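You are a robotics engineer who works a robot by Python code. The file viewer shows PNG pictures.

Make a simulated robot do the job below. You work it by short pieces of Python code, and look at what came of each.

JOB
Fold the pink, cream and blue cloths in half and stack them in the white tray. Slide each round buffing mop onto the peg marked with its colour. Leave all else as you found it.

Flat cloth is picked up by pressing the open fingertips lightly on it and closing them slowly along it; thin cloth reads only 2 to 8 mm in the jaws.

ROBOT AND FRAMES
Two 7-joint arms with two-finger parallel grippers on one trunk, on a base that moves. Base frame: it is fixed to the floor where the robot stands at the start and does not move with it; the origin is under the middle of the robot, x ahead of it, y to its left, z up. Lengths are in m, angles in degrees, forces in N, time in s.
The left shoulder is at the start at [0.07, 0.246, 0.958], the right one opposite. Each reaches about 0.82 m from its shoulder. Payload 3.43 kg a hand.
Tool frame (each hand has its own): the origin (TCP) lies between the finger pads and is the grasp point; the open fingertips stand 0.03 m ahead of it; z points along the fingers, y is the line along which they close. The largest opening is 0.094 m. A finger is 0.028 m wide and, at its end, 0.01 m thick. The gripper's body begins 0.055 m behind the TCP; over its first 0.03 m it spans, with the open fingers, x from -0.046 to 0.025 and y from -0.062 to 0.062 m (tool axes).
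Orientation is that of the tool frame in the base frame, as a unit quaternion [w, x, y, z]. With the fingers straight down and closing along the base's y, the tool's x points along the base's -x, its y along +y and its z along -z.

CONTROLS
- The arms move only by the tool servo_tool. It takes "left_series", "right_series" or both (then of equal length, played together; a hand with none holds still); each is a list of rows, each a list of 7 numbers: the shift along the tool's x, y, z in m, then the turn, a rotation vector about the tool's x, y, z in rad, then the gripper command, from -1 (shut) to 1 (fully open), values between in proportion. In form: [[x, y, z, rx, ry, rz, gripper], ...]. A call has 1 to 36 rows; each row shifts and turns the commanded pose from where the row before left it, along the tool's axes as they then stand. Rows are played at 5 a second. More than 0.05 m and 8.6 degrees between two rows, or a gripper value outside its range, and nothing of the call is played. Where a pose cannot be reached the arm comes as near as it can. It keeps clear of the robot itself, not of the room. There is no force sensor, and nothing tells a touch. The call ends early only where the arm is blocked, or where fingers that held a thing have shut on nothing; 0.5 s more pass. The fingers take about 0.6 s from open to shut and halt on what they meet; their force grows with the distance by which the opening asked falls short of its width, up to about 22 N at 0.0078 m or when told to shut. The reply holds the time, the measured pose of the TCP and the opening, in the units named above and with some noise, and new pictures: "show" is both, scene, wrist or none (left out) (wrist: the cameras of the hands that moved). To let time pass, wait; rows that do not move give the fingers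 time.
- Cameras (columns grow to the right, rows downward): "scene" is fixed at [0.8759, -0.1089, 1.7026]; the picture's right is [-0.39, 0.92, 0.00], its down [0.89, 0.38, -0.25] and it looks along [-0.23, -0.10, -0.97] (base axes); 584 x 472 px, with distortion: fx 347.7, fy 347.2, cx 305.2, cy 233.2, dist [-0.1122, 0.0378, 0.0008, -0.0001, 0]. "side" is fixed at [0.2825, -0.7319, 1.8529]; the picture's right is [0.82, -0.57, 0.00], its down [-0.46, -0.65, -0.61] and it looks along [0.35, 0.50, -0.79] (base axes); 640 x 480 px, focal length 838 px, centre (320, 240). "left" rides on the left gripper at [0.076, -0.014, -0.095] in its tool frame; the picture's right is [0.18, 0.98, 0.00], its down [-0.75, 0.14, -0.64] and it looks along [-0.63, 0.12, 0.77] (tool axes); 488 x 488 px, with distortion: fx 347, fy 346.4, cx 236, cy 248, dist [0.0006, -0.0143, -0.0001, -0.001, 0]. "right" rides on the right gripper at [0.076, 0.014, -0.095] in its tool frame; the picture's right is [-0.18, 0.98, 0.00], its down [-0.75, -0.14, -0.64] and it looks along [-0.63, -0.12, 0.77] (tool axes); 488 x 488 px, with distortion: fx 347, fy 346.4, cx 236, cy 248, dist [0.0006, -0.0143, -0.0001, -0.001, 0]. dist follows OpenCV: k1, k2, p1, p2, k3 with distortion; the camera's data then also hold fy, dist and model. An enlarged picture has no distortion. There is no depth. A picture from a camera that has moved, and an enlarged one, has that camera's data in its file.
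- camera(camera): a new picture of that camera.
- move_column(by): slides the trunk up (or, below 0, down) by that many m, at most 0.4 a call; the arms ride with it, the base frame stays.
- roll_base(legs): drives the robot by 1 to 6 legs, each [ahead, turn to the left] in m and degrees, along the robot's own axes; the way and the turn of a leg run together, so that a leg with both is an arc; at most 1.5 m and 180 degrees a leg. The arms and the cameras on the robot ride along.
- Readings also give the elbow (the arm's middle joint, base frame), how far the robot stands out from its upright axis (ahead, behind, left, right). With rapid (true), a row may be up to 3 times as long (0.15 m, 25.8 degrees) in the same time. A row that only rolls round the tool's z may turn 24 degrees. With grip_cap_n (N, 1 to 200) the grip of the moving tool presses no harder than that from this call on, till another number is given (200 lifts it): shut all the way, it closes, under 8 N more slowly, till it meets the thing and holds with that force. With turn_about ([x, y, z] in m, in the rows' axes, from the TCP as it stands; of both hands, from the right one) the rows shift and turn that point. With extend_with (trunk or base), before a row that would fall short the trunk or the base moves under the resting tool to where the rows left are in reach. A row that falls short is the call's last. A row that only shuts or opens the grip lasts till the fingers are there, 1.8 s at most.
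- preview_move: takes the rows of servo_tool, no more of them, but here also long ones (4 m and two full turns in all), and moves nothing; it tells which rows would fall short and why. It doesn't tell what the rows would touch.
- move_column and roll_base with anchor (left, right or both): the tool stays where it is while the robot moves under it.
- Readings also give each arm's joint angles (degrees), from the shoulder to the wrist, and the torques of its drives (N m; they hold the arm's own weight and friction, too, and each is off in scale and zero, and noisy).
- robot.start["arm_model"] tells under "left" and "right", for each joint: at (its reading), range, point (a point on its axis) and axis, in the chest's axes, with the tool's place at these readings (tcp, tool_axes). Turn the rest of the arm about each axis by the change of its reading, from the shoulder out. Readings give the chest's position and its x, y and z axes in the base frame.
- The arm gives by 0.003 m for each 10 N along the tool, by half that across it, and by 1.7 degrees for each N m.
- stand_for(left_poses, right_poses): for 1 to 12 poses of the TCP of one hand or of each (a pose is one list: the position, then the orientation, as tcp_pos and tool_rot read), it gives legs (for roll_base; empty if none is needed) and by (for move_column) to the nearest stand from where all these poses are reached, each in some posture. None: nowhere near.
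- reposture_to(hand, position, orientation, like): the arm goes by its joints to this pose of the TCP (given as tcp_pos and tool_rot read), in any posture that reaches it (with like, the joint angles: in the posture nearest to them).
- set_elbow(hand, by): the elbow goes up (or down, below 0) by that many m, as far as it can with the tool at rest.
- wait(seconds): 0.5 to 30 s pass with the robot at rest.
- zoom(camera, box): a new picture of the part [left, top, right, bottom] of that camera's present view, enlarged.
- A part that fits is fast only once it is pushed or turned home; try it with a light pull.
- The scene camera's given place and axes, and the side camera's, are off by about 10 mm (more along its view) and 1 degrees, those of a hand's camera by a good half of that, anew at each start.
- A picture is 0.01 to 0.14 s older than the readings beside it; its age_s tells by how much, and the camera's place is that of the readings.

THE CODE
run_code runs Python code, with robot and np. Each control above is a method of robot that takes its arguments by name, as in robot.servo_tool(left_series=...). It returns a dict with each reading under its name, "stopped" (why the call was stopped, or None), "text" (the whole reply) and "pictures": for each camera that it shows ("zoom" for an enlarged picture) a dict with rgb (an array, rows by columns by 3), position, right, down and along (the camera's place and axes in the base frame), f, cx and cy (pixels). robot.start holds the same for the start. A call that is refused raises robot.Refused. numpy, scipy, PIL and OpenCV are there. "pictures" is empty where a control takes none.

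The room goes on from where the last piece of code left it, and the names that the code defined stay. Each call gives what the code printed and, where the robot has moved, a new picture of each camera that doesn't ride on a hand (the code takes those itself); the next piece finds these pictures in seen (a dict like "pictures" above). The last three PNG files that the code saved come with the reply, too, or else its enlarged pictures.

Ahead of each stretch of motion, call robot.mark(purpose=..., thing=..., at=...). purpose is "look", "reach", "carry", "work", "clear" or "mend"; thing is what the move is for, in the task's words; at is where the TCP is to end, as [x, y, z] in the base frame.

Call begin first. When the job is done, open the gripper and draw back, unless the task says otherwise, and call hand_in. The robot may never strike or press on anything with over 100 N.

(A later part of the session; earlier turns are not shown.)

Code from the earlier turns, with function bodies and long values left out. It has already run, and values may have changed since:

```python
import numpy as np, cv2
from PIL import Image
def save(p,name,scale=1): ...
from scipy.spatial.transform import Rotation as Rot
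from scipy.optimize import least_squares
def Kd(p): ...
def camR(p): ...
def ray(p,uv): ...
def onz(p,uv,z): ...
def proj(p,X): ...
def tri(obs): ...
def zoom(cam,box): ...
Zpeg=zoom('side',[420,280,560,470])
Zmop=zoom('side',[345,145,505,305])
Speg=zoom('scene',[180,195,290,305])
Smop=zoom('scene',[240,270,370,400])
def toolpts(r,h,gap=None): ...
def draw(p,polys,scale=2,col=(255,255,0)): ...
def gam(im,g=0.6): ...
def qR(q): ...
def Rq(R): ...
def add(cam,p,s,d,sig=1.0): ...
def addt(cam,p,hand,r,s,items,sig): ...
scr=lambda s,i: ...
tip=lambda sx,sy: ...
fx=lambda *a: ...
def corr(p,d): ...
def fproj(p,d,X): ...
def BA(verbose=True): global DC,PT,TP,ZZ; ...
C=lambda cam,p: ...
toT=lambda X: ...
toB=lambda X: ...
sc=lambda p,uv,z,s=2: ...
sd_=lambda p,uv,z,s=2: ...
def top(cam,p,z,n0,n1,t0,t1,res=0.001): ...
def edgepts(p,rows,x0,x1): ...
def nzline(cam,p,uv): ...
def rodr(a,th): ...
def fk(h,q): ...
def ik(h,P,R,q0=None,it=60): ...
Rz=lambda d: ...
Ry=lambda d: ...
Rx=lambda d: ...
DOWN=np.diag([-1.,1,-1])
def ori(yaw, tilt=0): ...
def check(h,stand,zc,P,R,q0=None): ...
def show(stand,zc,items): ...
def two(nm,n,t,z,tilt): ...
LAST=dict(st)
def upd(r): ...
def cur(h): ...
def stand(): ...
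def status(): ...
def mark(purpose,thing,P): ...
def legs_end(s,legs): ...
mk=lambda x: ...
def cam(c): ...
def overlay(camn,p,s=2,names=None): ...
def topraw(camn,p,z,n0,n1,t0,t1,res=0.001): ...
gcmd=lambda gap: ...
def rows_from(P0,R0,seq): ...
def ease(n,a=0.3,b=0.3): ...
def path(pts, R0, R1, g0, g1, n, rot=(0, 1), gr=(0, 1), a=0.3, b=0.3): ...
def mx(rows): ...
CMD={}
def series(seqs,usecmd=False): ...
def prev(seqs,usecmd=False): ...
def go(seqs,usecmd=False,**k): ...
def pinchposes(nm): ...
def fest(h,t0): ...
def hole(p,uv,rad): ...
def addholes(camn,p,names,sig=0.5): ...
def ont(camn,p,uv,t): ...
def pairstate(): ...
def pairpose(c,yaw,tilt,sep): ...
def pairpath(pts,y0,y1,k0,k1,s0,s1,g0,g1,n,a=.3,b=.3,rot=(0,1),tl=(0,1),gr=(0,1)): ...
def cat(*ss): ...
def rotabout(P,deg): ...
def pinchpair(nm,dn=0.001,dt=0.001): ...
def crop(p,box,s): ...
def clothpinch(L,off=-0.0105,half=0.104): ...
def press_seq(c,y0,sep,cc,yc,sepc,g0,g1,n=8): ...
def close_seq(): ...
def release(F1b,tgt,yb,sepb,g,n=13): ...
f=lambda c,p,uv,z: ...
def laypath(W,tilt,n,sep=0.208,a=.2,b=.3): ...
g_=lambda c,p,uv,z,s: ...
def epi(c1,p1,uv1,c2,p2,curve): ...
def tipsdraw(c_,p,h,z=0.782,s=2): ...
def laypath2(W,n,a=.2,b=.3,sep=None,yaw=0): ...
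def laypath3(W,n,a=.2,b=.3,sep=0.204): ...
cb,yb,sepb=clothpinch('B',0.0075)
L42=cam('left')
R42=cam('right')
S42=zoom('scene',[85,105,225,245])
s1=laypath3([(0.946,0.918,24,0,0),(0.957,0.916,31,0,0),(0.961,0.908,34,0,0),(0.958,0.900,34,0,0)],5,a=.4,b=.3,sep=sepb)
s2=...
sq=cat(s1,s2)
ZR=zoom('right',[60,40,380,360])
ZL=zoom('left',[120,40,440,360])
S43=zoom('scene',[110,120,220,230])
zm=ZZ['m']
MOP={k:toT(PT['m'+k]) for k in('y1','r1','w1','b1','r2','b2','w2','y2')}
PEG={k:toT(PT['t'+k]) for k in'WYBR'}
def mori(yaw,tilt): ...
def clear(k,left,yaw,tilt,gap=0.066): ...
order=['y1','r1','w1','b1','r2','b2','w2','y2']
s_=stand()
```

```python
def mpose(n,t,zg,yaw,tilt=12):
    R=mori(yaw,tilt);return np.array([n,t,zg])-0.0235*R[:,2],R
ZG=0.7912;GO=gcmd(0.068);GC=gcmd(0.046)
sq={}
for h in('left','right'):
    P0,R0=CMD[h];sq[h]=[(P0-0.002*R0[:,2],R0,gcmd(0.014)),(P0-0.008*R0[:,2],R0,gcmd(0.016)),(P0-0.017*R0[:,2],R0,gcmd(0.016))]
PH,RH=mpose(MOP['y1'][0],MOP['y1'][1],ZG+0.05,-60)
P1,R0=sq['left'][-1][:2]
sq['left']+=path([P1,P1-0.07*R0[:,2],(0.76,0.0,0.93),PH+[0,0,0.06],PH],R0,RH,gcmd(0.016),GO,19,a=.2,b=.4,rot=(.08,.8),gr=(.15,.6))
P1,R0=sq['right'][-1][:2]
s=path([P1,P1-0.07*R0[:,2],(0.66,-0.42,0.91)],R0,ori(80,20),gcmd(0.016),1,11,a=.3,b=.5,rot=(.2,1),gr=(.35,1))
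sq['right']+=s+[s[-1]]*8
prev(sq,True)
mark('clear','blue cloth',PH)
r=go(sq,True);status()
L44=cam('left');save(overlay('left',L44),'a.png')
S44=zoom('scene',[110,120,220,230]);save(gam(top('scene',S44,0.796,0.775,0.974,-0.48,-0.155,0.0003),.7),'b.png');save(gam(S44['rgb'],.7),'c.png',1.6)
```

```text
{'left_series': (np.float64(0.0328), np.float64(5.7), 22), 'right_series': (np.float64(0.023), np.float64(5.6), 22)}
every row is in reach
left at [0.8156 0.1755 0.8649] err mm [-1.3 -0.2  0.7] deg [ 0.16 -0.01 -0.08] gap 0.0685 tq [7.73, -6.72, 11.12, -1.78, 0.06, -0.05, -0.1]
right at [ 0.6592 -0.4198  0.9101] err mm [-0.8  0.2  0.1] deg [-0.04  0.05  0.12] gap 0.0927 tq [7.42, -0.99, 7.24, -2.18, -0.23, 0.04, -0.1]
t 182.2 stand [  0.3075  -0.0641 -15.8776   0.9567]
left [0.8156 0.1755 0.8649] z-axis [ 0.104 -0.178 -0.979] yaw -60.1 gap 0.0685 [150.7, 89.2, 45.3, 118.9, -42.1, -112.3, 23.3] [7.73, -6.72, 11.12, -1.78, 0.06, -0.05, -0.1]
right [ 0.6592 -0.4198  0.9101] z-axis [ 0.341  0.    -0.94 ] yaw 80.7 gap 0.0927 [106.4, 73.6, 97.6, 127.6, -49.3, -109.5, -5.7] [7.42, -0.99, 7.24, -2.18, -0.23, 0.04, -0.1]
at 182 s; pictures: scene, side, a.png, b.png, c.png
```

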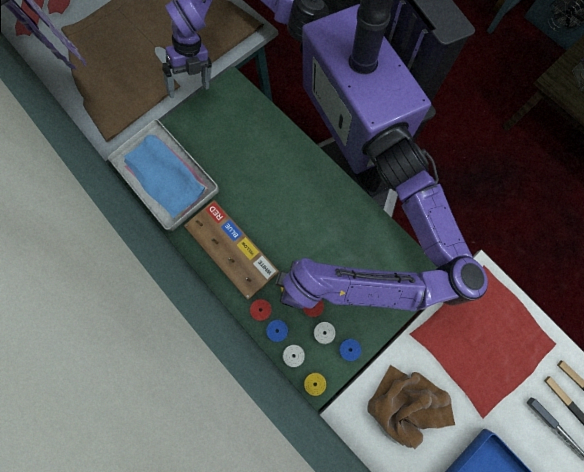

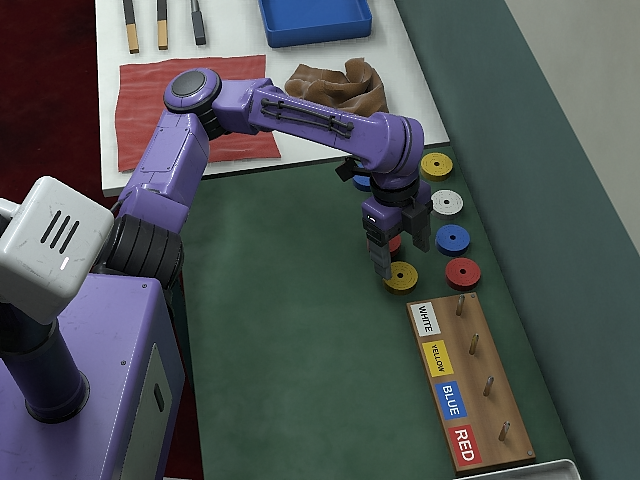

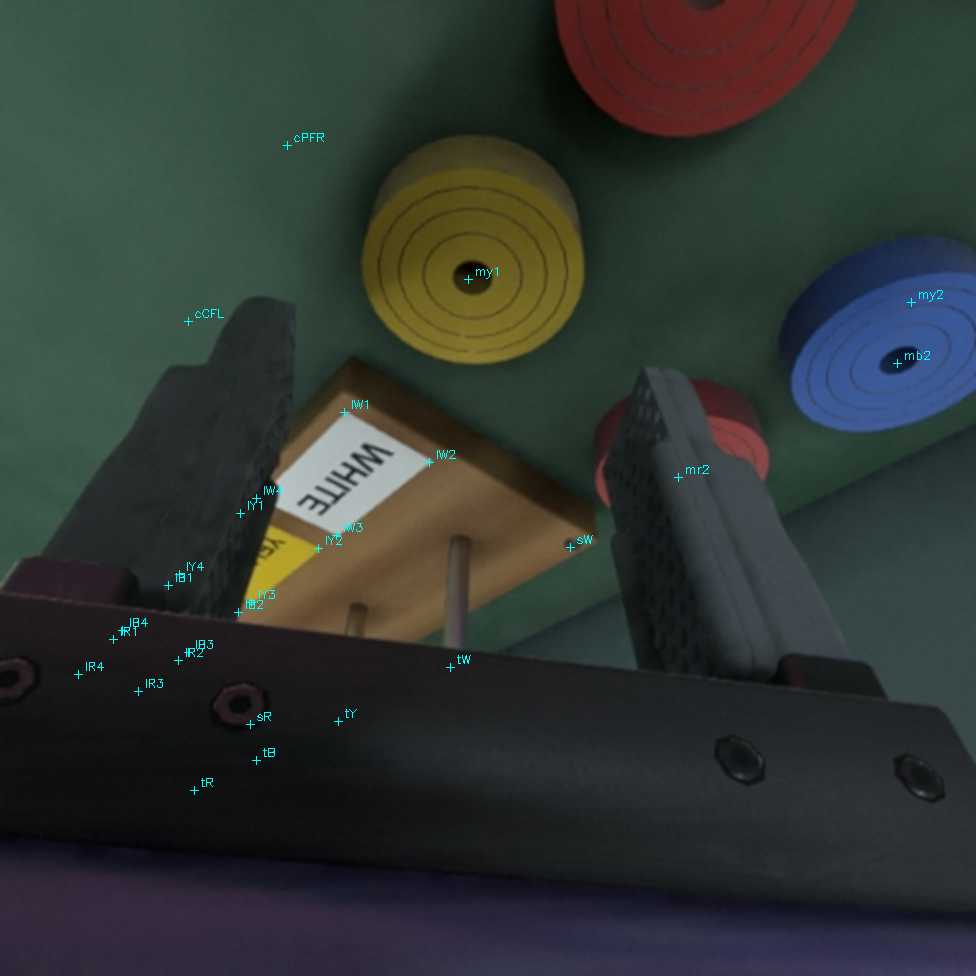

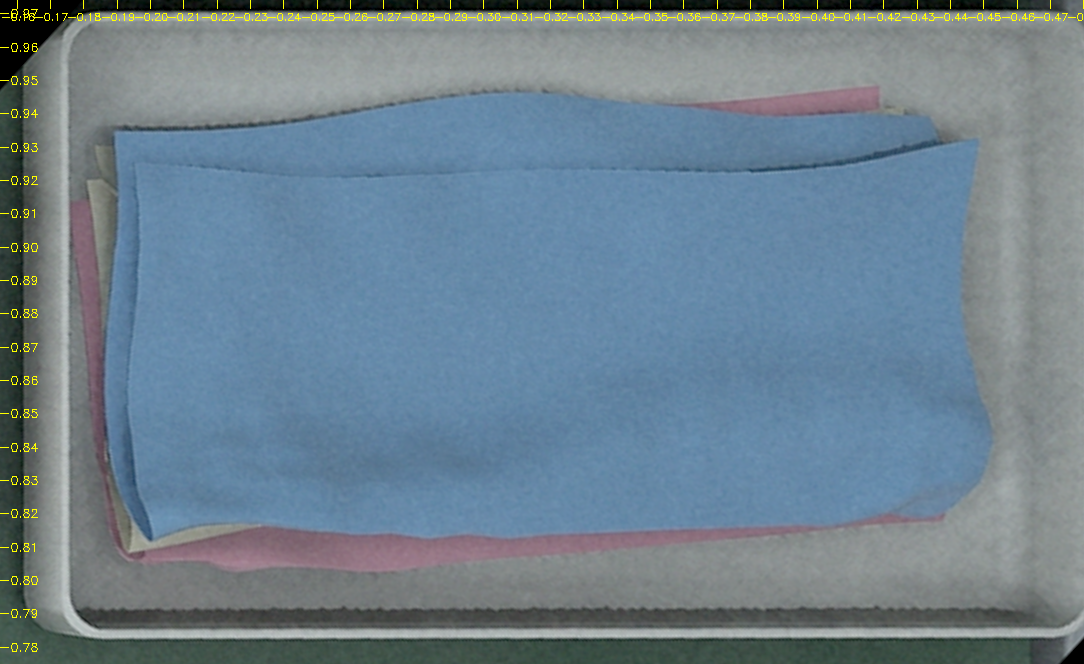

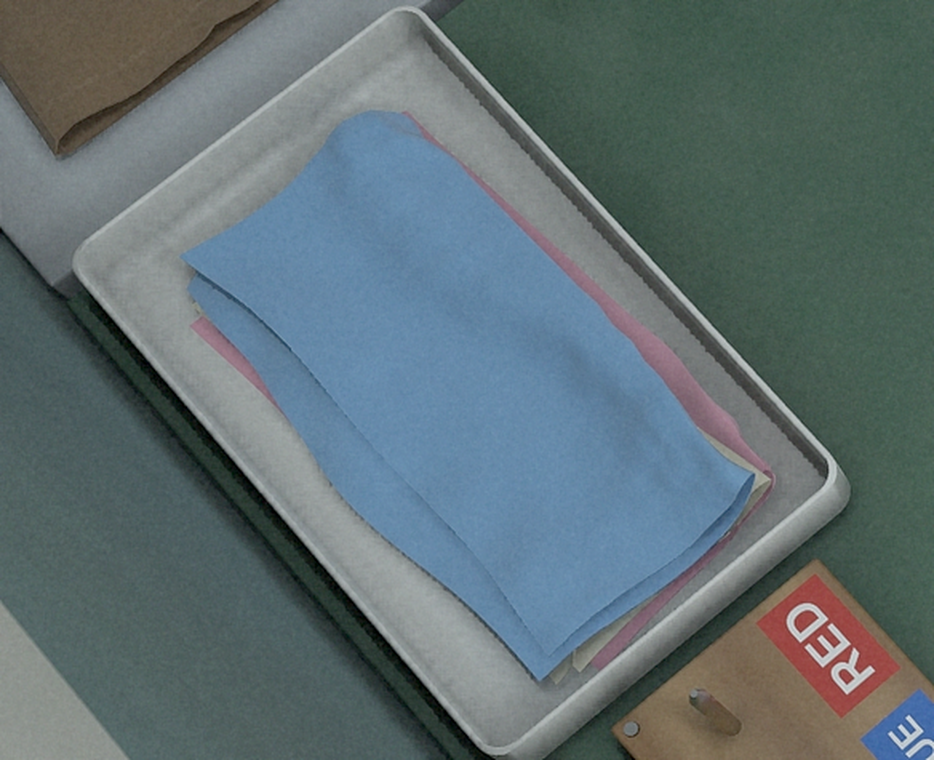

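```python
import inspect
print(status())
print(CMD['left'])
print(MOP,PEG,ZG,GO,GC)
```

```text
t 182.2 stand [  0.3075  -0.0641 -15.8776   0.9567]
left [0.8156 0.1755 0.8649] z-axis [ 0.104 -0.178 -0.979] yaw -60.1 gap 0.0685 [150.7, 89.2, 45.3, 118.9, -42.1, -112.3, 23.3] [7.73, -6.72, 11.12, -1.78, 0.06, -0.05, -0.1]
right [ 0.6592 -0.4198  0.9101] z-axis [ 0.341  0.    -0.94 ] yaw 80.7 gap 0.0927 [106.4, 73.6, 97.6, 127.6, -49.3, -109.5, -5.7] [7.42, -0.99, 7.24, -2.18, -0.23, 0.04, -0.1]
None
(array([0.8168, 0.1757, 0.8642]), array([[-0.4891,  0.866 ,  0.104 ],
       [ 0.8471,  0.5   , -0.1801],
       [-0.2079,  0.    , -0.9781]]))
{'y1': array([0.8193, 0.1715, 0.7963]), 'r1': array([0.8109, 0.2454, 0.7963]), 'w1': array([0.8354, 0.3143, 0.7963]), 'b1': array([0.8164, 0.3892, 0.7963]), 'r2': array([0.9175, 0.1605, 0.7963]), 'b2': array([0.9208, 0.2285, 0.7963]), 'w2': array([0.9315, 0.303 , 0.7963]), 'y2': array([0.9387, 0.3898, 0.7963])} {'W': array([0.8877, 0.0853, 0.8474]), 'Y': array([0.8878, 0.017 , 0.8474]), 'B': array([ 0.8879, -0.0511,  0.8474]), 'R': array([ 0.8878, -0.1191,  0.8474])} 0.7912 0.44680851063829796 -0.021276595744680882
at 182 s; pictures: none, as the robot has not moved
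```

```python
p=cam('left');Image.fromarray(overlay('left',p,2)).save('a.png')
ps=cam('scene');save(ps,'b.png',2)
pd=cam('side');save(pd,'c.png',2)
print(list(PT.keys()))
```

```text
['cBFL', 'cBFR', 'cBNL', 'cBNR', 'cCFL', 'cCFR', 'cCNL', 'cCNR', 'cPFL', 'cPFR', 'cPNL', 'cPNR', 'lB1', 'lB2', 'lB3', 'lB4', 'lR1', 'lR2', 'lR3', 'lR4', 'lW1', 'lW2', 'lW3', 'lW4', 'lY1', 'lY2', 'lY3', 'lY4', 'mb1', 'mb2', 'mr1', 'mr2', 'mw1', 'mw2', 'my1', 'my2', 'sR', 'sW', 'tB', 'tR', 'tW', 'tY', 'xred']
at 182 s; pictures: a.png, b.png, c.png
```

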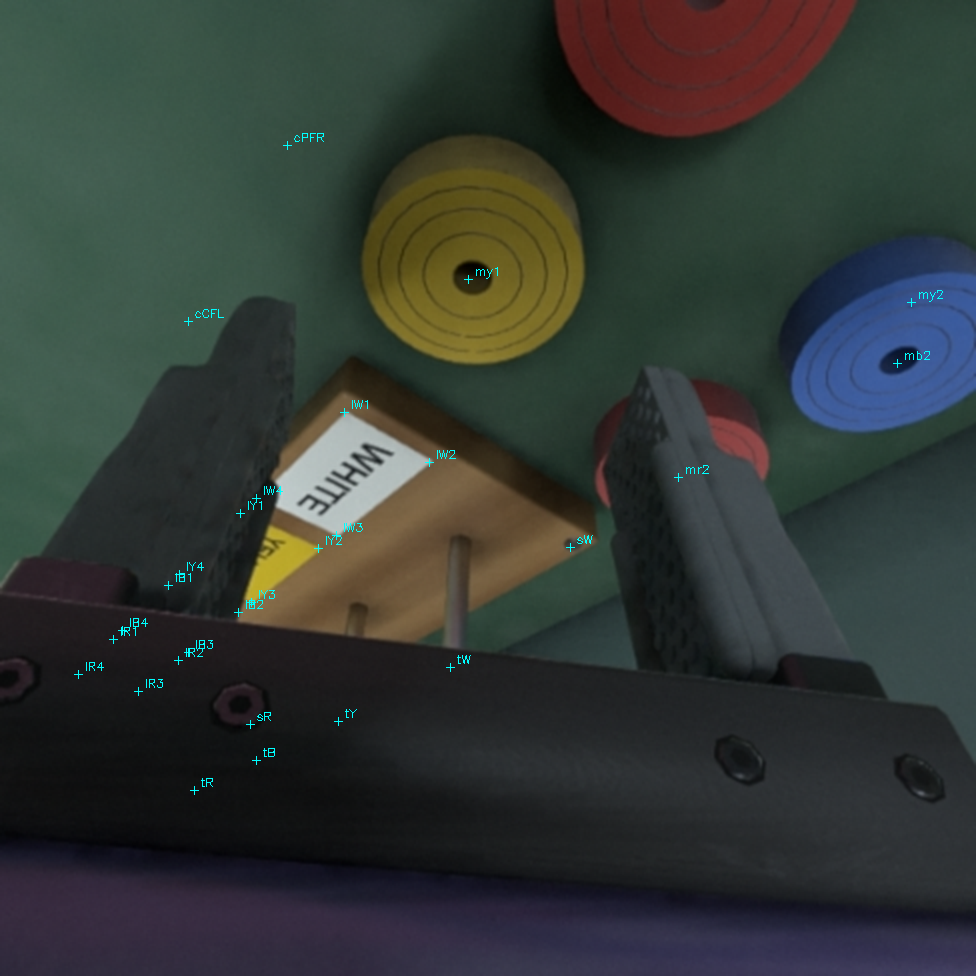

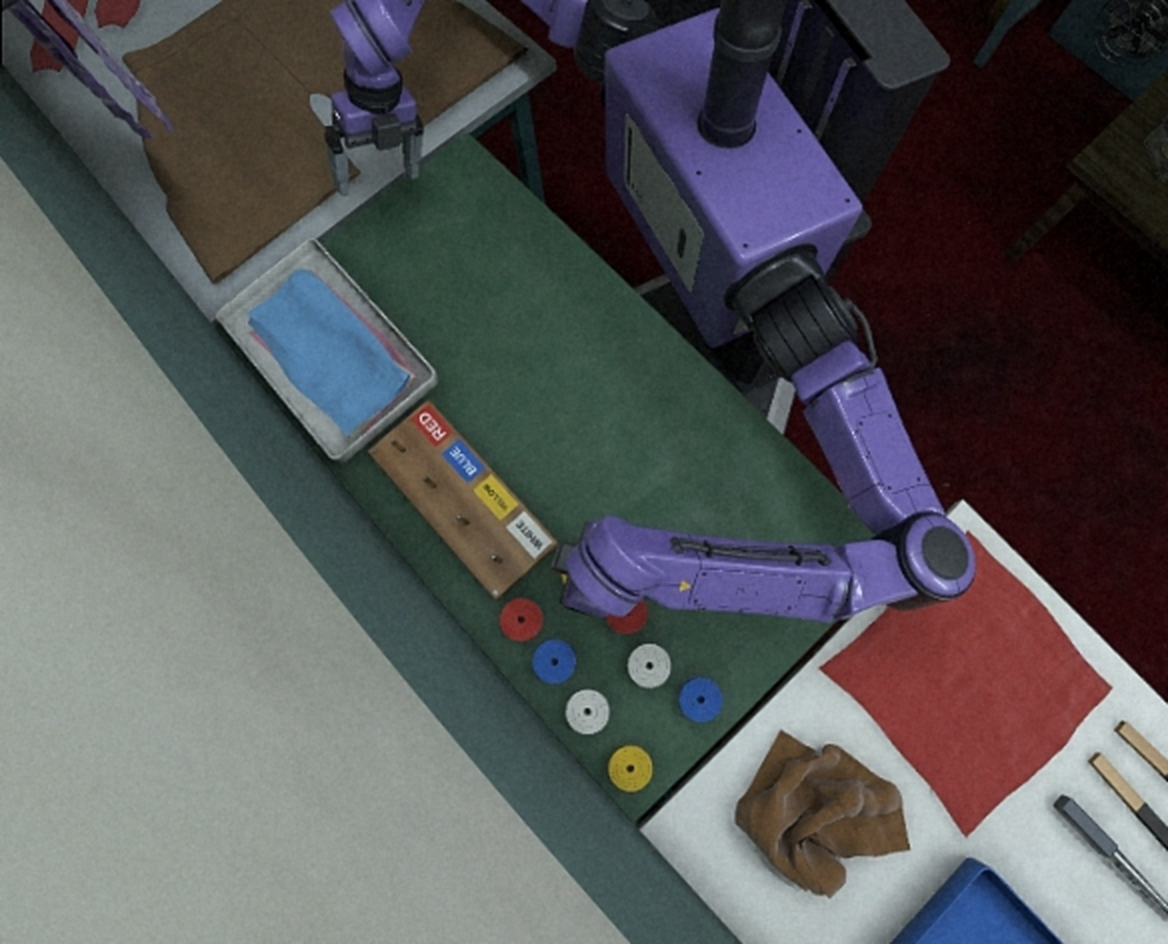

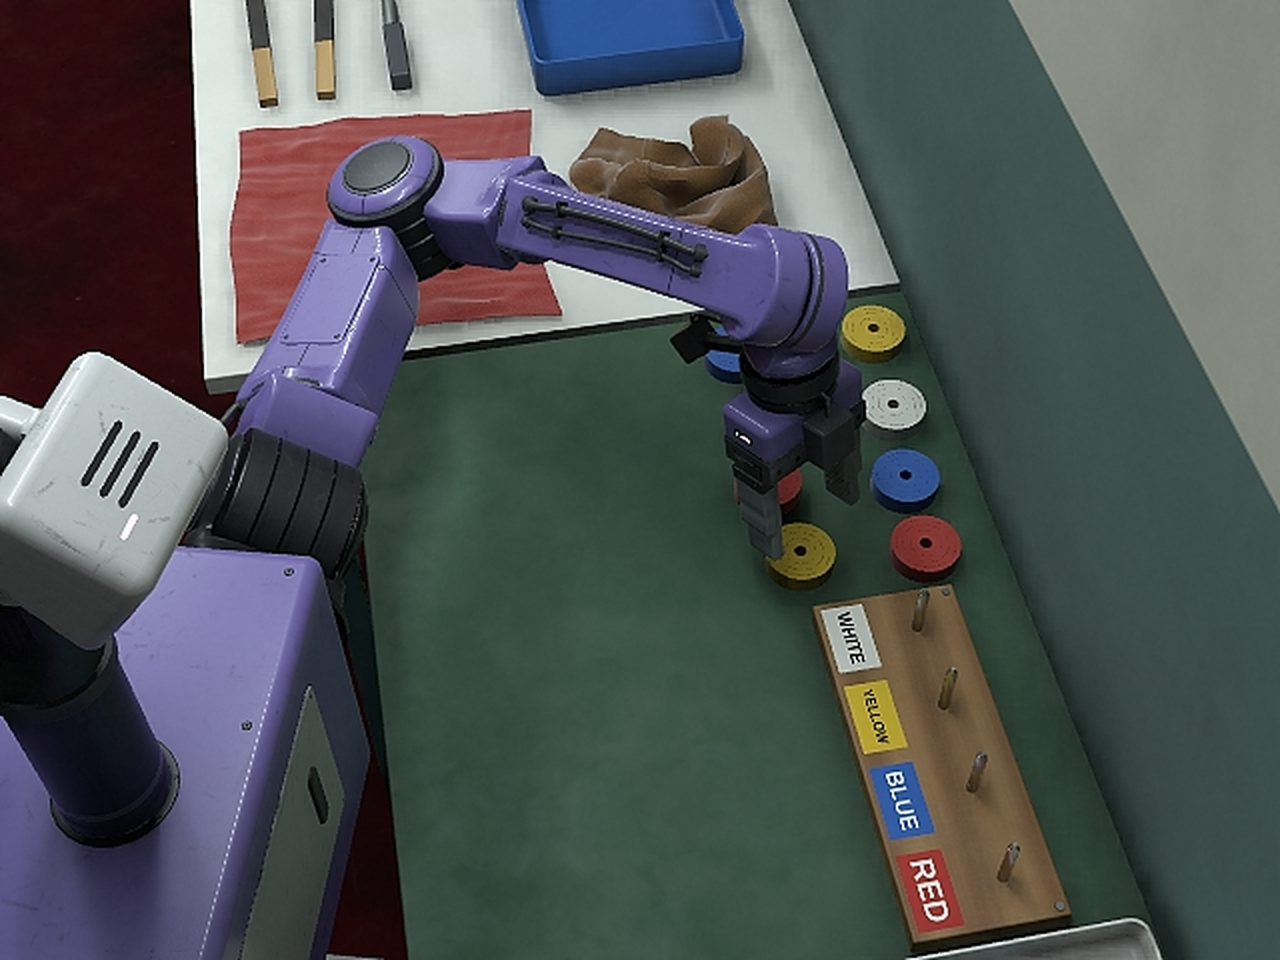

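```python
L45=p
addholes('left',L45,['my1','mb2'])
z=zoom('left',[120,160,320,360]);save(z,'a.png',1)
print(z['rgb'].shape)
crop=Image.fromarray(L45['rgb']).crop((120,160,320,360)).resize((1000,1000),Image.BICUBIC);crop.save('b.png')
for k in ['lW1','lW2','lW3','lY2','sW']: print(k,(fproj(L45,DC['left'],PT[k])-[120,160])*5)
```

```text
left my1 [236.4105 138.2377] [ 2.233  -1.5396]
left mb2 [449.9312 180.0827] [ 1.1906 -1.7013]
(488, 488, 3)
lW1 [260.1433 232.2103]
lW2 [474.8057 355.304 ]
lW3 [240.472  538.3547]
lY2 [196.8185 571.8116]
sW [826.8031 568.9359]
at 182 s; pictures: a.png, b.png
```

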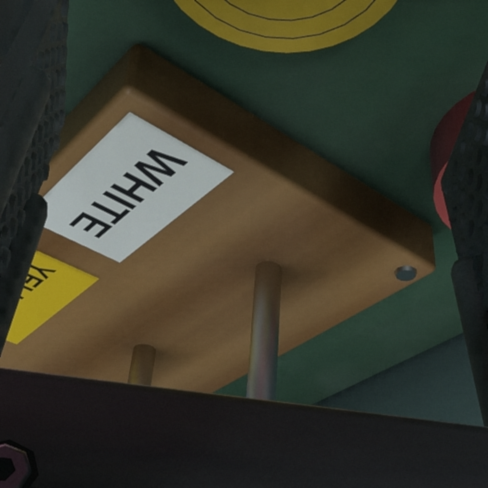

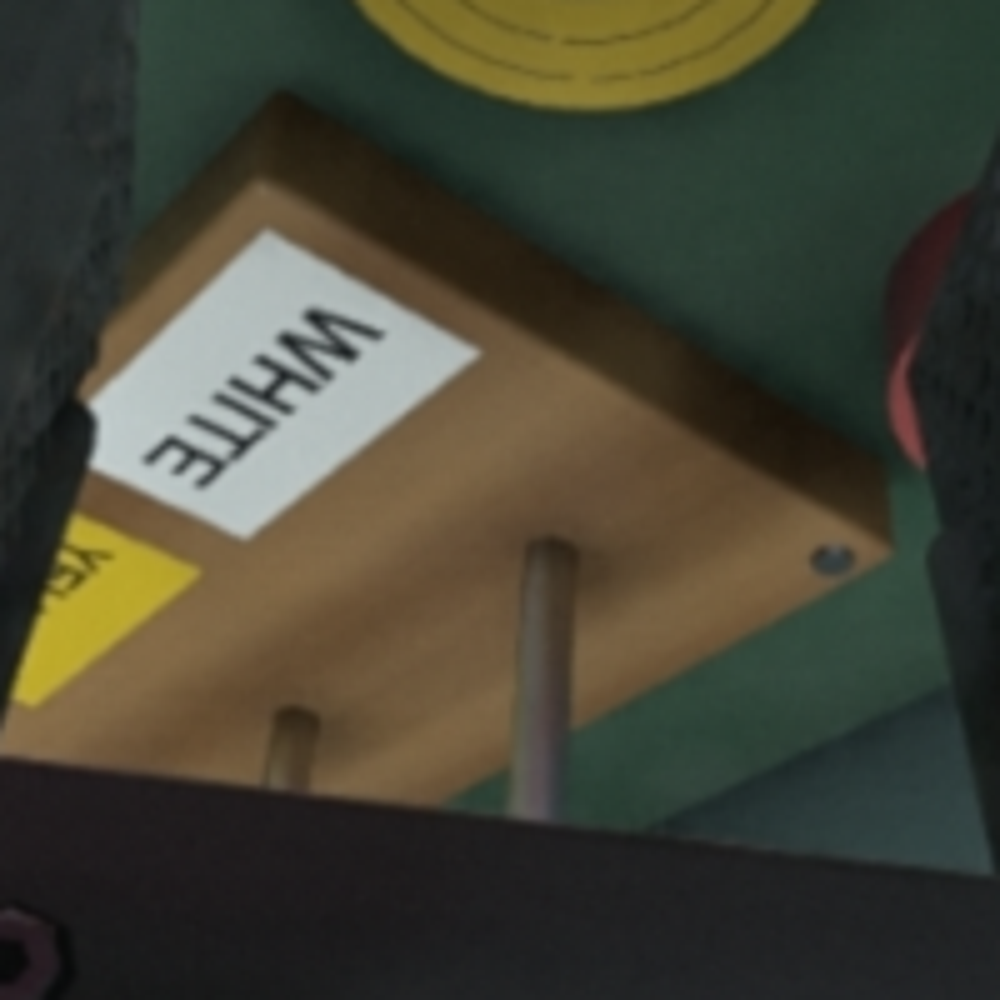

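```python
add('left',L45,1,{k:np.array(v)/5+[120,160] for k,v in {'lW1':(268,228),'lW2':(483,351),'lW3':(246,541),'lY2':(202,571),'sW':(831,560)}.items()},0.5)
BA()
def remap():
    global MOP,PEG
    MOP={k:toT(PT['m'+k]) for k in MOP};PEG={k:toT(PT['t'+k]) for k in PEG}
remap()
for k in MOP:print(k,MOP[k])
for k in PEG:print(k,PEG[k])
print(g_('left',L45,(236.41,138.24),MOP['y1'][2],1))
```

```text
scene [-6.9394 -5.5324 -0.3452] [-0.5937 -0.1686  0.0666]
side [ 1.8661 -3.658  -7.1504] [ 0.2873 -0.2161  0.0375]
left [2.4806 0.9445 0.597 ] [ 0.2868  0.1256 -0.3421]
right [-9.4837  2.1544  4.8173] [ 0.2804 -0.0604  0.7419]
tool [ 0.0245 -0.0642  0.021   0.0381  0.0131  0.0293] z {'c': np.float64(0.7828071830499721), 'm': np.float64(0.7953636628590006), 'l': np.float64(0.7971564828672487), 't': np.float64(0.8464701227021031)} sd z [0.0008 0.0008 0.0008 0.0009] sd pt [0.0015 0.0015 0.0017] cost 44.15446872615061
  tout right [376.25  203.125] [-0.8078 -4.9165]
  tout side [368. 390.] [-5.4245 -7.7829]
  tout scene [138. 287.] [ 6.3815 -2.7145]
  tout scene [343. 362.] [-6.1619 -5.8236]
  tout scene [ 83. 318.] [ 1.0842 -8.1804]
y1 [0.8197 0.1719 0.7953]
r1 [0.8111 0.2458 0.7953]
w1 [0.8356 0.3145 0.7954]
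b1 [0.8166 0.3894 0.7954]
r2 [0.9179 0.161  0.7953]
b2 [0.921  0.229  0.7953]
w2 [0.9316 0.3033 0.7954]
y2 [0.9388 0.3901 0.7954]
W [0.8882 0.0858 0.8465]
Y [0.8884 0.0175 0.8465]
B [ 0.8886 -0.0507  0.8465]
R [ 0.8885 -0.1187  0.8465]
[0.8197 0.1721 0.7953]
at 182 s; pictures: none, as the robot has not moved
```

```python
def grab(k,yaw,n=5):
    P,R=mpose(MOP[k][0],MOP[k][1],ZG,yaw)
    P0,R0=CMD['left']
    seq=path([P0,P+[0,0,0.02],P],R0,R,GO,GO,n)
    return seq+[(P,R,GC)]
seq=grab('y1',-60)
prev({'left':seq},True)
mark('reach','yellow buffing mop',seq[-1][0])
go({'left':seq},True)
p=cam('left');G1=p;Image.fromarray(overlay('left',p,2)).save('a.png');status()
```

```text
{'left_series': (np.float64(0.0136), np.float64(0.0), 6)}
every row is in reach
left at [0.8165 0.1759 0.8146] err mm [-0.7 -0.3  0.4] deg [ 0.26 -0.04 -0.08] gap 0.0487 tq [8.43, -7.37, 11.98, -1.47, 0.17, -0.16, -0.06]
t 184.5 stand [  0.3075  -0.0641 -15.8776   0.9567]
left [0.8165 0.1759 0.8146] z-axis [ 0.104 -0.176 -0.979] yaw -60.1 gap 0.0487 [147.0, 91.9, 41.4, 120.8, -51.4, -104.6, 18.7] [8.43, -7.37, 11.98, -1.47, 0.17, -0.16, -0.06]
right [ 0.6593 -0.4198  0.9101] z-axis [ 0.341  0.    -0.94 ] yaw 80.7 gap 0.0927 [106.4, 73.6, 97.6, 127.6, -49.3, -109.5, -5.7] [7.32, -0.95, 7.56, -2.27, -0.21, 0.06, -0.06]
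at 184 s; pictures: scene, side, a.png
```

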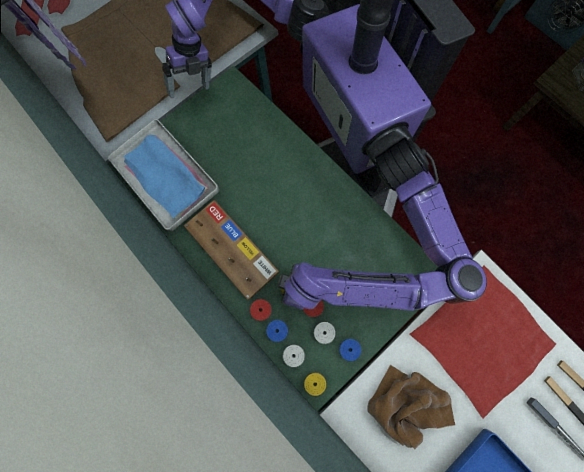

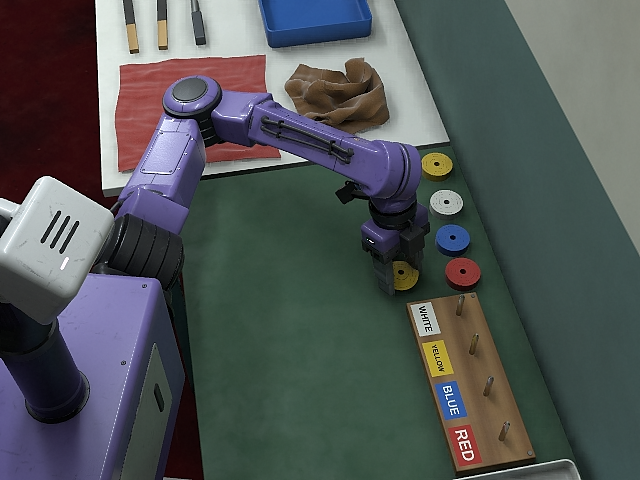

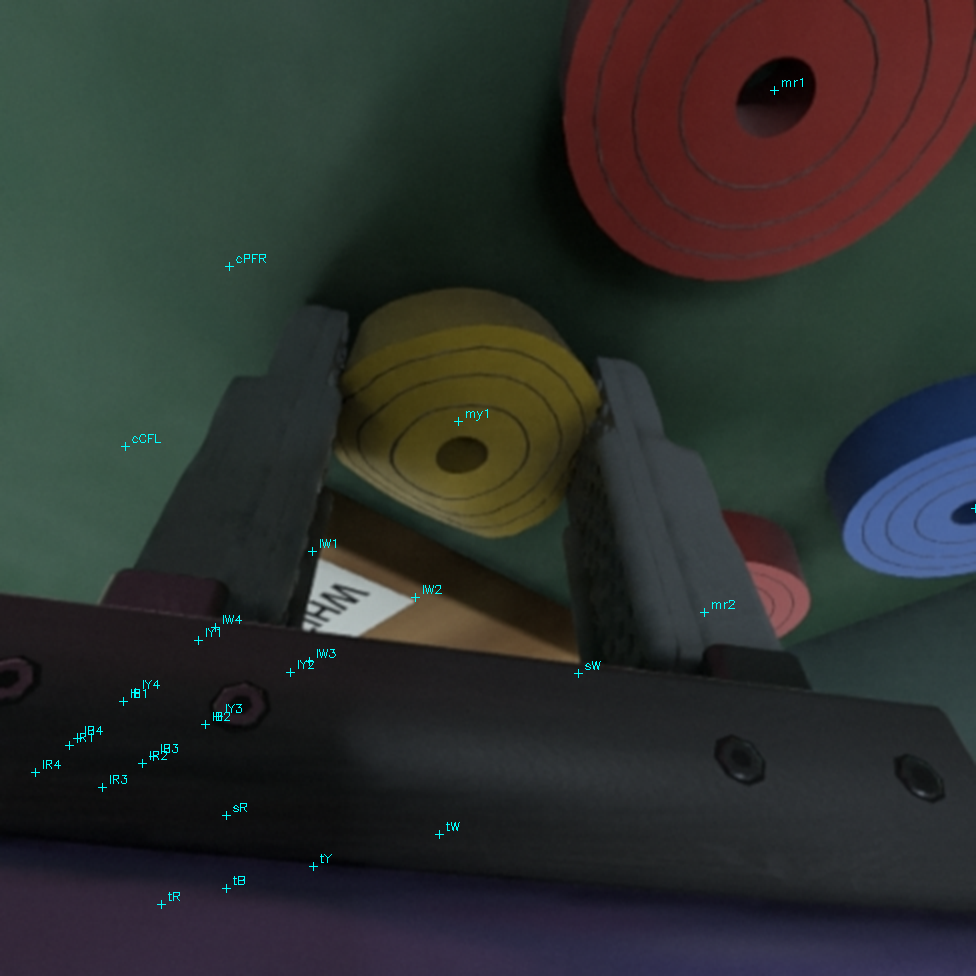

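```python
z=zoom('left',[140,120,330,310]);save(z,'a.png',2)
z2=zoom('side',[360,235,450,305]);save(z2,'b.png',1.5)
print(LAST['left_finger_gap'])
print({k:v for k,v in LAST.items() if 'left' in k})
```

```text
0.0487
{'left_tcp_pos': [0.8161, -0.1778, 0.8146], 'left_tool_rot': [0.077, 0.669, 0.736, -0.068], 'left_finger_gap': 0.0487, 'left_joint angles': [147.0, 91.9, 41.4, 120.8, -51.4, -104.6, 18.7], 'left_joint torques': [8.43, -7.37, 11.98, -1.47, 0.17, -0.16, -0.06], 'left_elbow': [0.672, 0.162, 0.953], 'trunk travel left (down, up)': [-0.537, 0.303], "left joints allow a turn about the tool's z of": [190.0, -150.0]}
at 184 s; pictures: a.png, b.png
```

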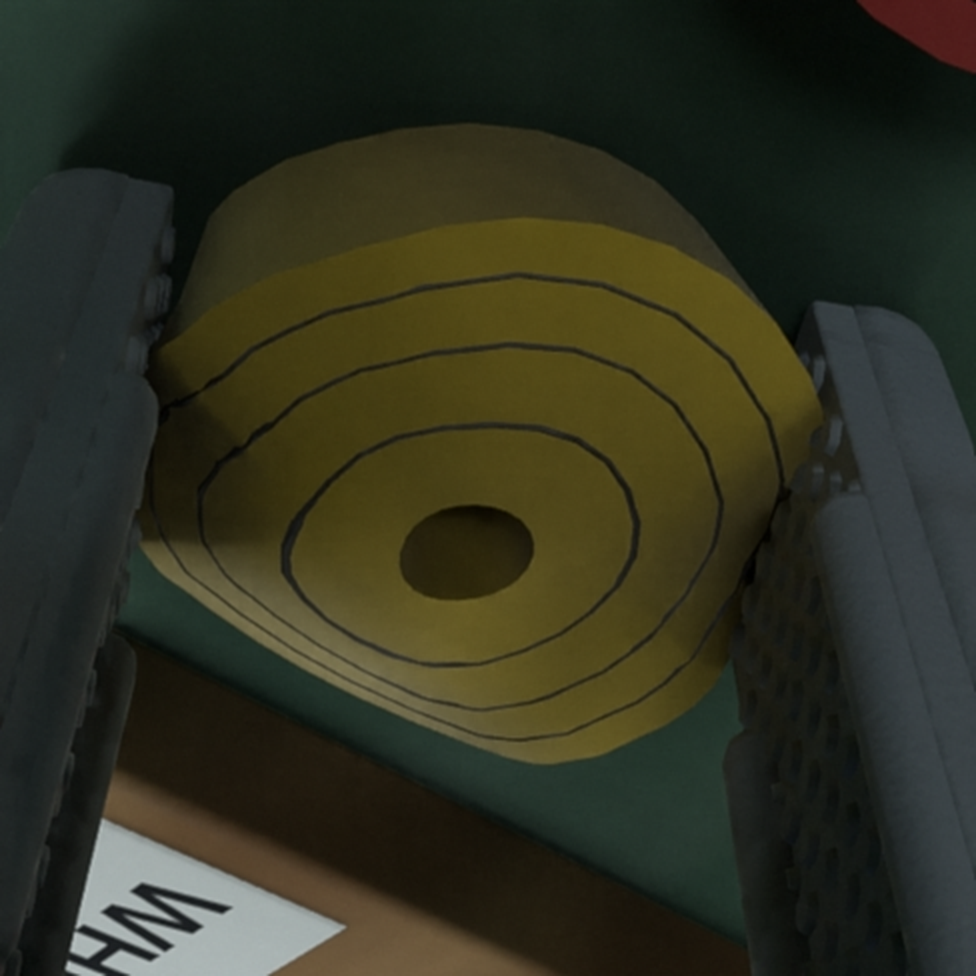

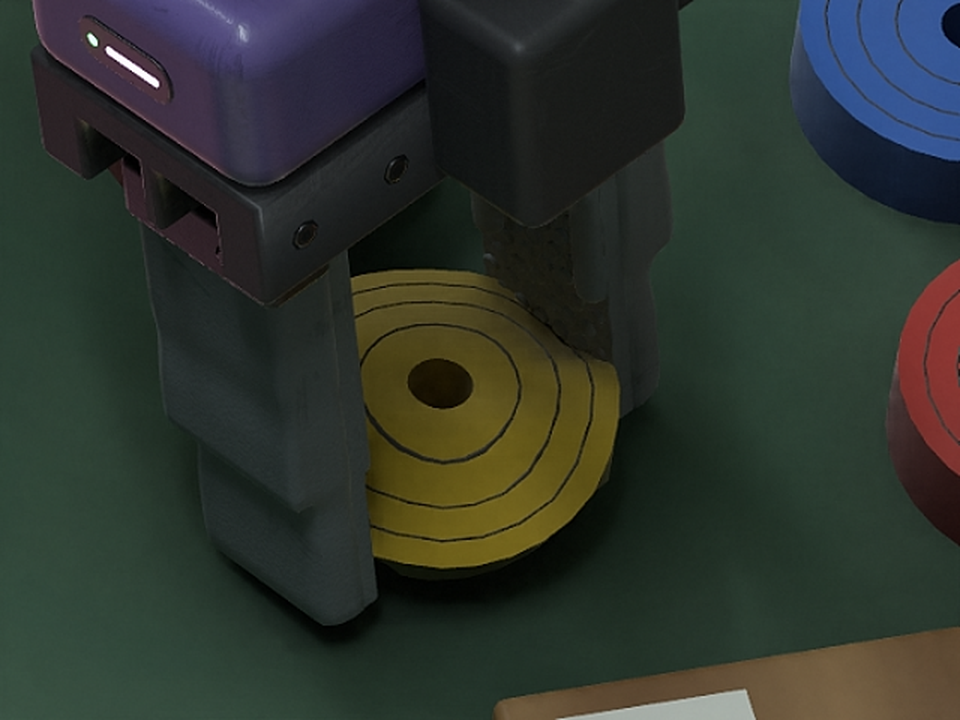

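```python
P,R=CMD['left'];GC=gcmd(0.0515)
mark('reach','yellow buffing mop',P)
go({'left':[(P,R,GC)]},True)
p=cam('left');G1=p;Image.fromarray(overlay('left',p,2,['my1','lW1','lW2'])).save('a.png')
z2=zoom('side',[360,235,450,305]);save(z2,'b.png',1.5)
```

```text
left at [0.8167 0.1758 0.8149] err mm [-0.6 -0.3  0.7] deg [ 0.26 -0.04 -0.08] gap 0.0528 tq [7.99, -7.12, 11.48, -1.74, 0.14, -0.15, -0.1]
at 185 s; pictures: scene, side, a.png, b.png
```

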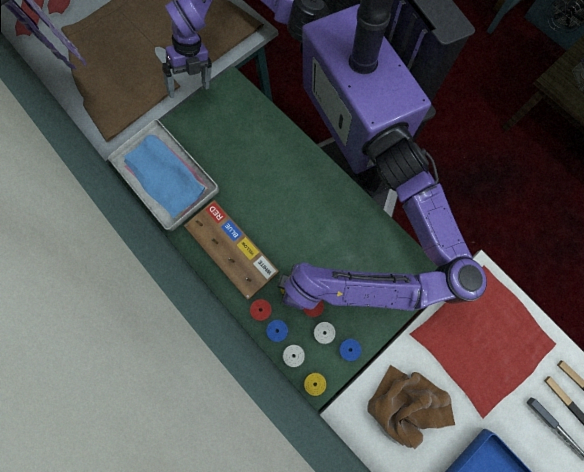

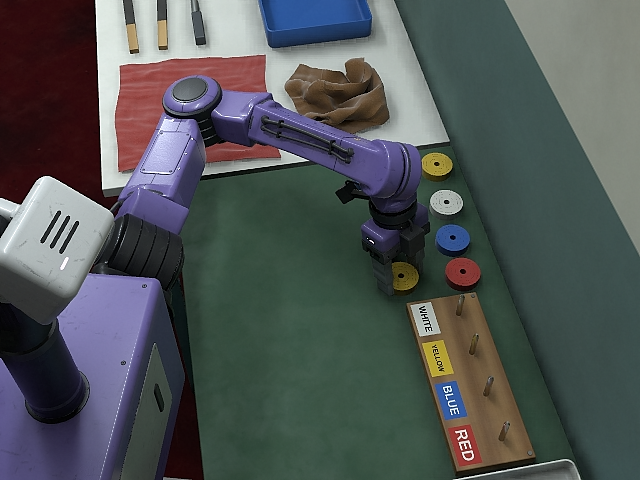

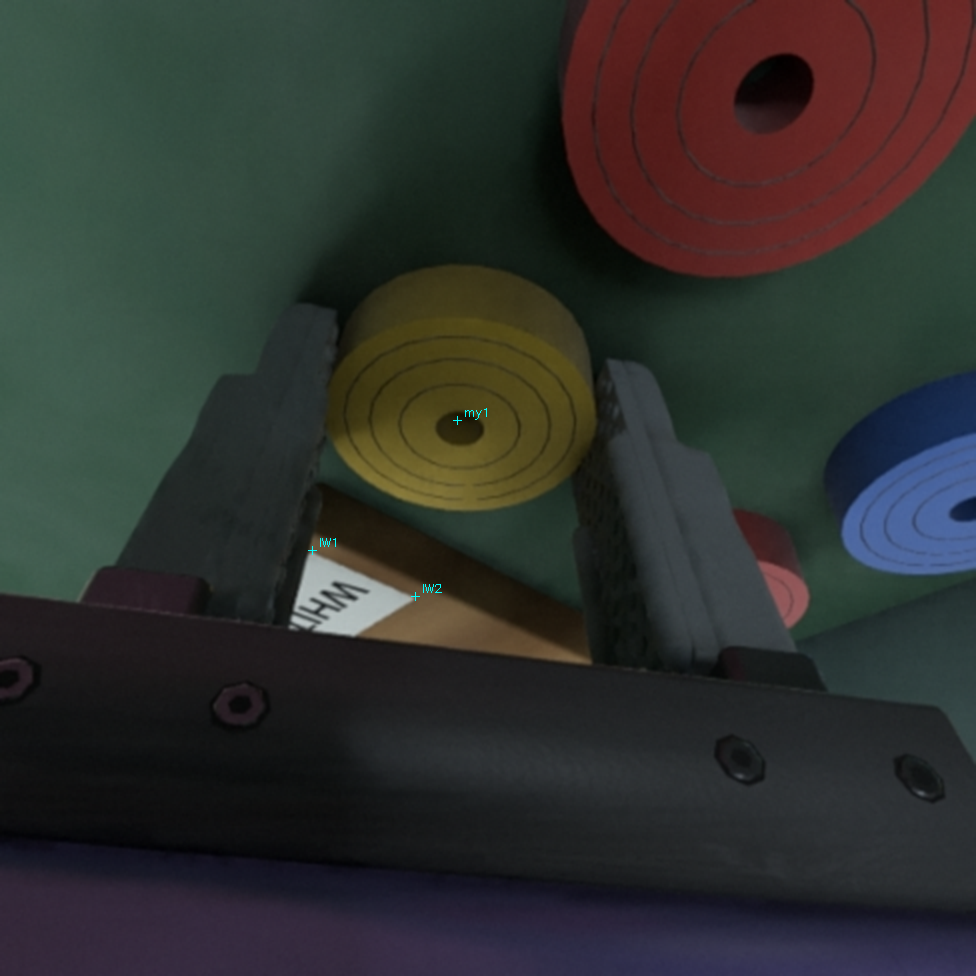

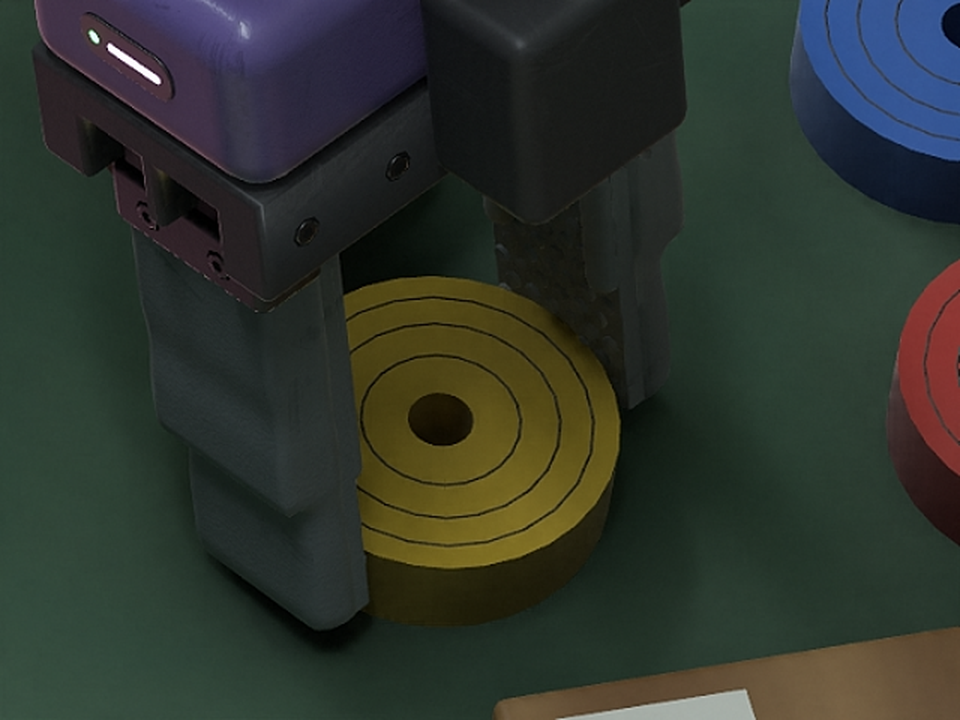

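```python
from scipy.ndimage import map_coordinates,gaussian_filter
from scipy.optimize import minimize
ZB=[140,115,330,305]
Z1=zoom('left',ZB);print({k:v for k,v in Z1.items() if k!='rgb'});print({k:v for k,v in G1.items() if k!='rgb'})
def fpv(p,d,X):
    R=camR(p);o=np.array(p['position'])+R@d[:3];R2=R@Rot.from_rotvec(d[3:]).as_matrix()
    c=(X-o)@R2;x=c[:,0]/c[:,2];y=c[:,1]/c[:,2]
    if 'dist' in p:
        k1,k2,p1,p2,k3=p['dist'];r2=x*x+y*y;f=1+k1*r2+k2*r2*r2
        x,y=x*f+2*p1*x*y+p2*(r2+2*x*x),y*f+p1*(r2+2*y*y)+2*p2*x*y
    return np.c_[p['f']*x+p['cx'],p.get('fy',p['f'])*y+p['cy']]
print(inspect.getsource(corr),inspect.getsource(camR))
im=top('left',L45,0.7953,0.785,0.855,0.137,0.207,0.0001);save(im,'a.png',1)
save(Z1,'b.png',2)
```

```text
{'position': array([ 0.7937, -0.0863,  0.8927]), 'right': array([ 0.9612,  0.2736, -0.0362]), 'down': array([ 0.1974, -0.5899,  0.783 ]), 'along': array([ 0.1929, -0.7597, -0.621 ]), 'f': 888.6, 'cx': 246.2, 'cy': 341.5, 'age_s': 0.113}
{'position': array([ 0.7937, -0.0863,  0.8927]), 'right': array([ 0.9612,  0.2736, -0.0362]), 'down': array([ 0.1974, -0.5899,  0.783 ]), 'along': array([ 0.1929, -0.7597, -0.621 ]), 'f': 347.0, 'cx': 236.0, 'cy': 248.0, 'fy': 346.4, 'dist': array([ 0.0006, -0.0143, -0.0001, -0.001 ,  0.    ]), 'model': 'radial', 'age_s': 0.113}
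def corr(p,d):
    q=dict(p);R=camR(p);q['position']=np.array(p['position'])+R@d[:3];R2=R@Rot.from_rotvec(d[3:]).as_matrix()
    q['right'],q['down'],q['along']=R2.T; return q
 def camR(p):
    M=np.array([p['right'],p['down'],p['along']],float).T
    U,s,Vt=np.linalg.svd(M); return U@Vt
at 185 s; pictures: a.png, b.png
```

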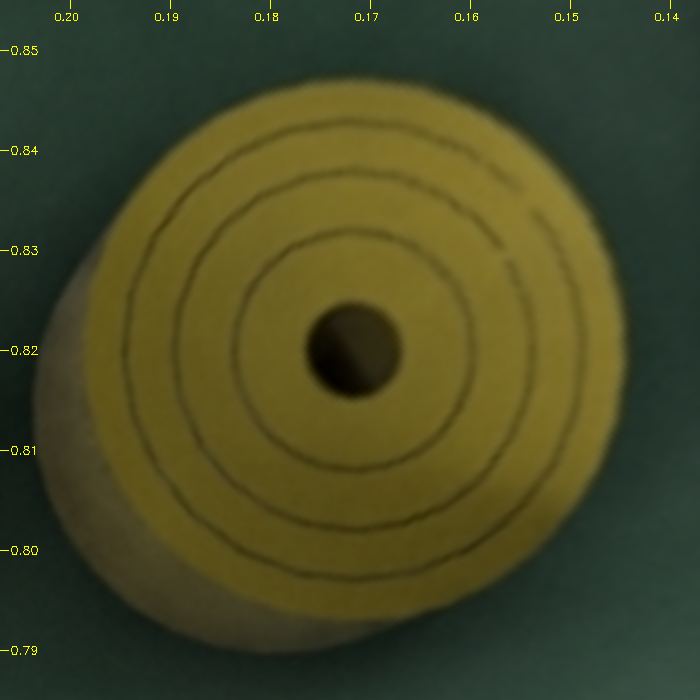

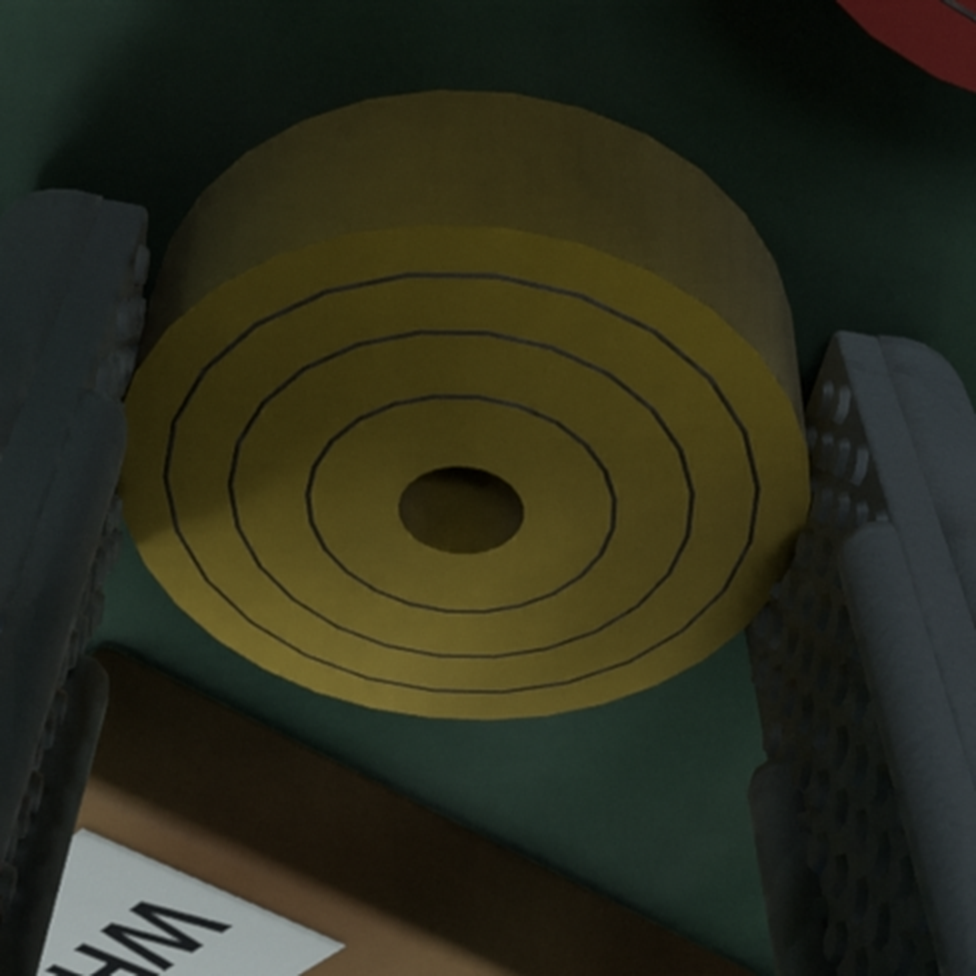

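```python
RINGS=[0.01195,0.0179,0.0229]
def circ(x,r,th):
    nrm=Rot.from_rotvec([x[3],x[4],0]).as_matrix()
    return toB(x[:3]+np.c_[r*np.cos(th),r*np.sin(th),0*th]@nrm.T)
def fitmop(Z,X0,camn='left',draw=None,verbose=True):
    g=gaussian_filter(Z['rgb'].astype(float).max(2),0.7);th=np.linspace(0,2*np.pi,72,endpoint=False)
    lg=np.log(g+5);ridge=gaussian_filter(lg,3)-lg
    samp=lambda im,uv:map_coordinates(im,[uv[:,1]-.5,uv[:,0]-.5],order=1,mode='nearest')
    rb=gaussian_filter(np.clip(ridge,0,.15),1.5)
    sc=lambda x:-sum(samp(rb,fpv(Z,DC[camn],circ(x,r,th))).mean() for r in RINGS)
    best=min(((sc(np.r_[X0+[a,b,c],0,0]),a,b,c) for a in np.arange(-.005,.0051,.0005) for b in np.arange(-.005,.0051,.0005) for c in(-.002,0,.002)))
    x=np.r_[X0+best[1:],0,0]
    for w in(.0015,.001,.0007):
        obs=[]
        for r in RINGS:
            dr=np.linspace(-w,w,31);V=np.array([samp(ridge,fpv(Z,DC[camn],circ(x,r+d,th))) for d in dr])
            j=V.argmax(0);ok=(V.max(0)>0.04)&(j>0)&(j<30)
            for i in np.where(ok)[0]: obs.append((r,fpv(Z,DC[camn],circ(x,r+dr[j[i]],th[i:i+1]))[0]))
        q=C(camn,Z);o=toT(q['position']);rs=np.array([a[0] for a in obs])
        D=np.array([toT(q['along']+q['right']*(a[1][0]-Z['cx'])/Z['f']+q['down']*(a[1][1]-Z['cy'])/Z['f']) for a in obs])
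        def res(x):
            nn=Rot.from_rotvec([x[3],x[4],0]).as_matrix()[:,2];s=((x[:3]-o)@nn)/(D@nn);X=o+D*s[:,None]
            return (np.linalg.norm(X-x[:3],axis=1)-rs)*1e4
        s=least_squares(res,x,x_scale=[.001]*3+[.02]*2,loss='soft_l1');x=s.x
    if verbose: print('mop top centre',x[:3].round(4),'tilt deg',np.degrees(x[3:]).round(1),'n',len(obs),'rms mm',(np.std(s.fun)/10).round(2))
    if draw:
        im=np.array(Image.fromarray(Z['rgb']).resize((Z['rgb'].shape[1]*2,Z['rgb'].shape[0]*2),Image.LANCZOS))
        for r in RINGS+[0.0048]:
            for u in fpv(Z,DC[camn],circ(x,r,th[::3]))*2: cv2.circle(im,(int(u[0]),int(u[1])),1,(0,255,255),-1)
        Image.fromarray(im).save(draw)
    return x
x=fitmop(Z1,MOP['y1'],draw='a.png')
P,R=cur('left');print('tool frame',R.T@(x[:3]-P))
```

```text
mop top centre [0.8213 0.1707 0.7956] tilt deg [0.  0.1] n 216 rms mm 0.07
tool frame [-0.0027  0.0014  0.0202]
at 185 s; pictures: a.png
```

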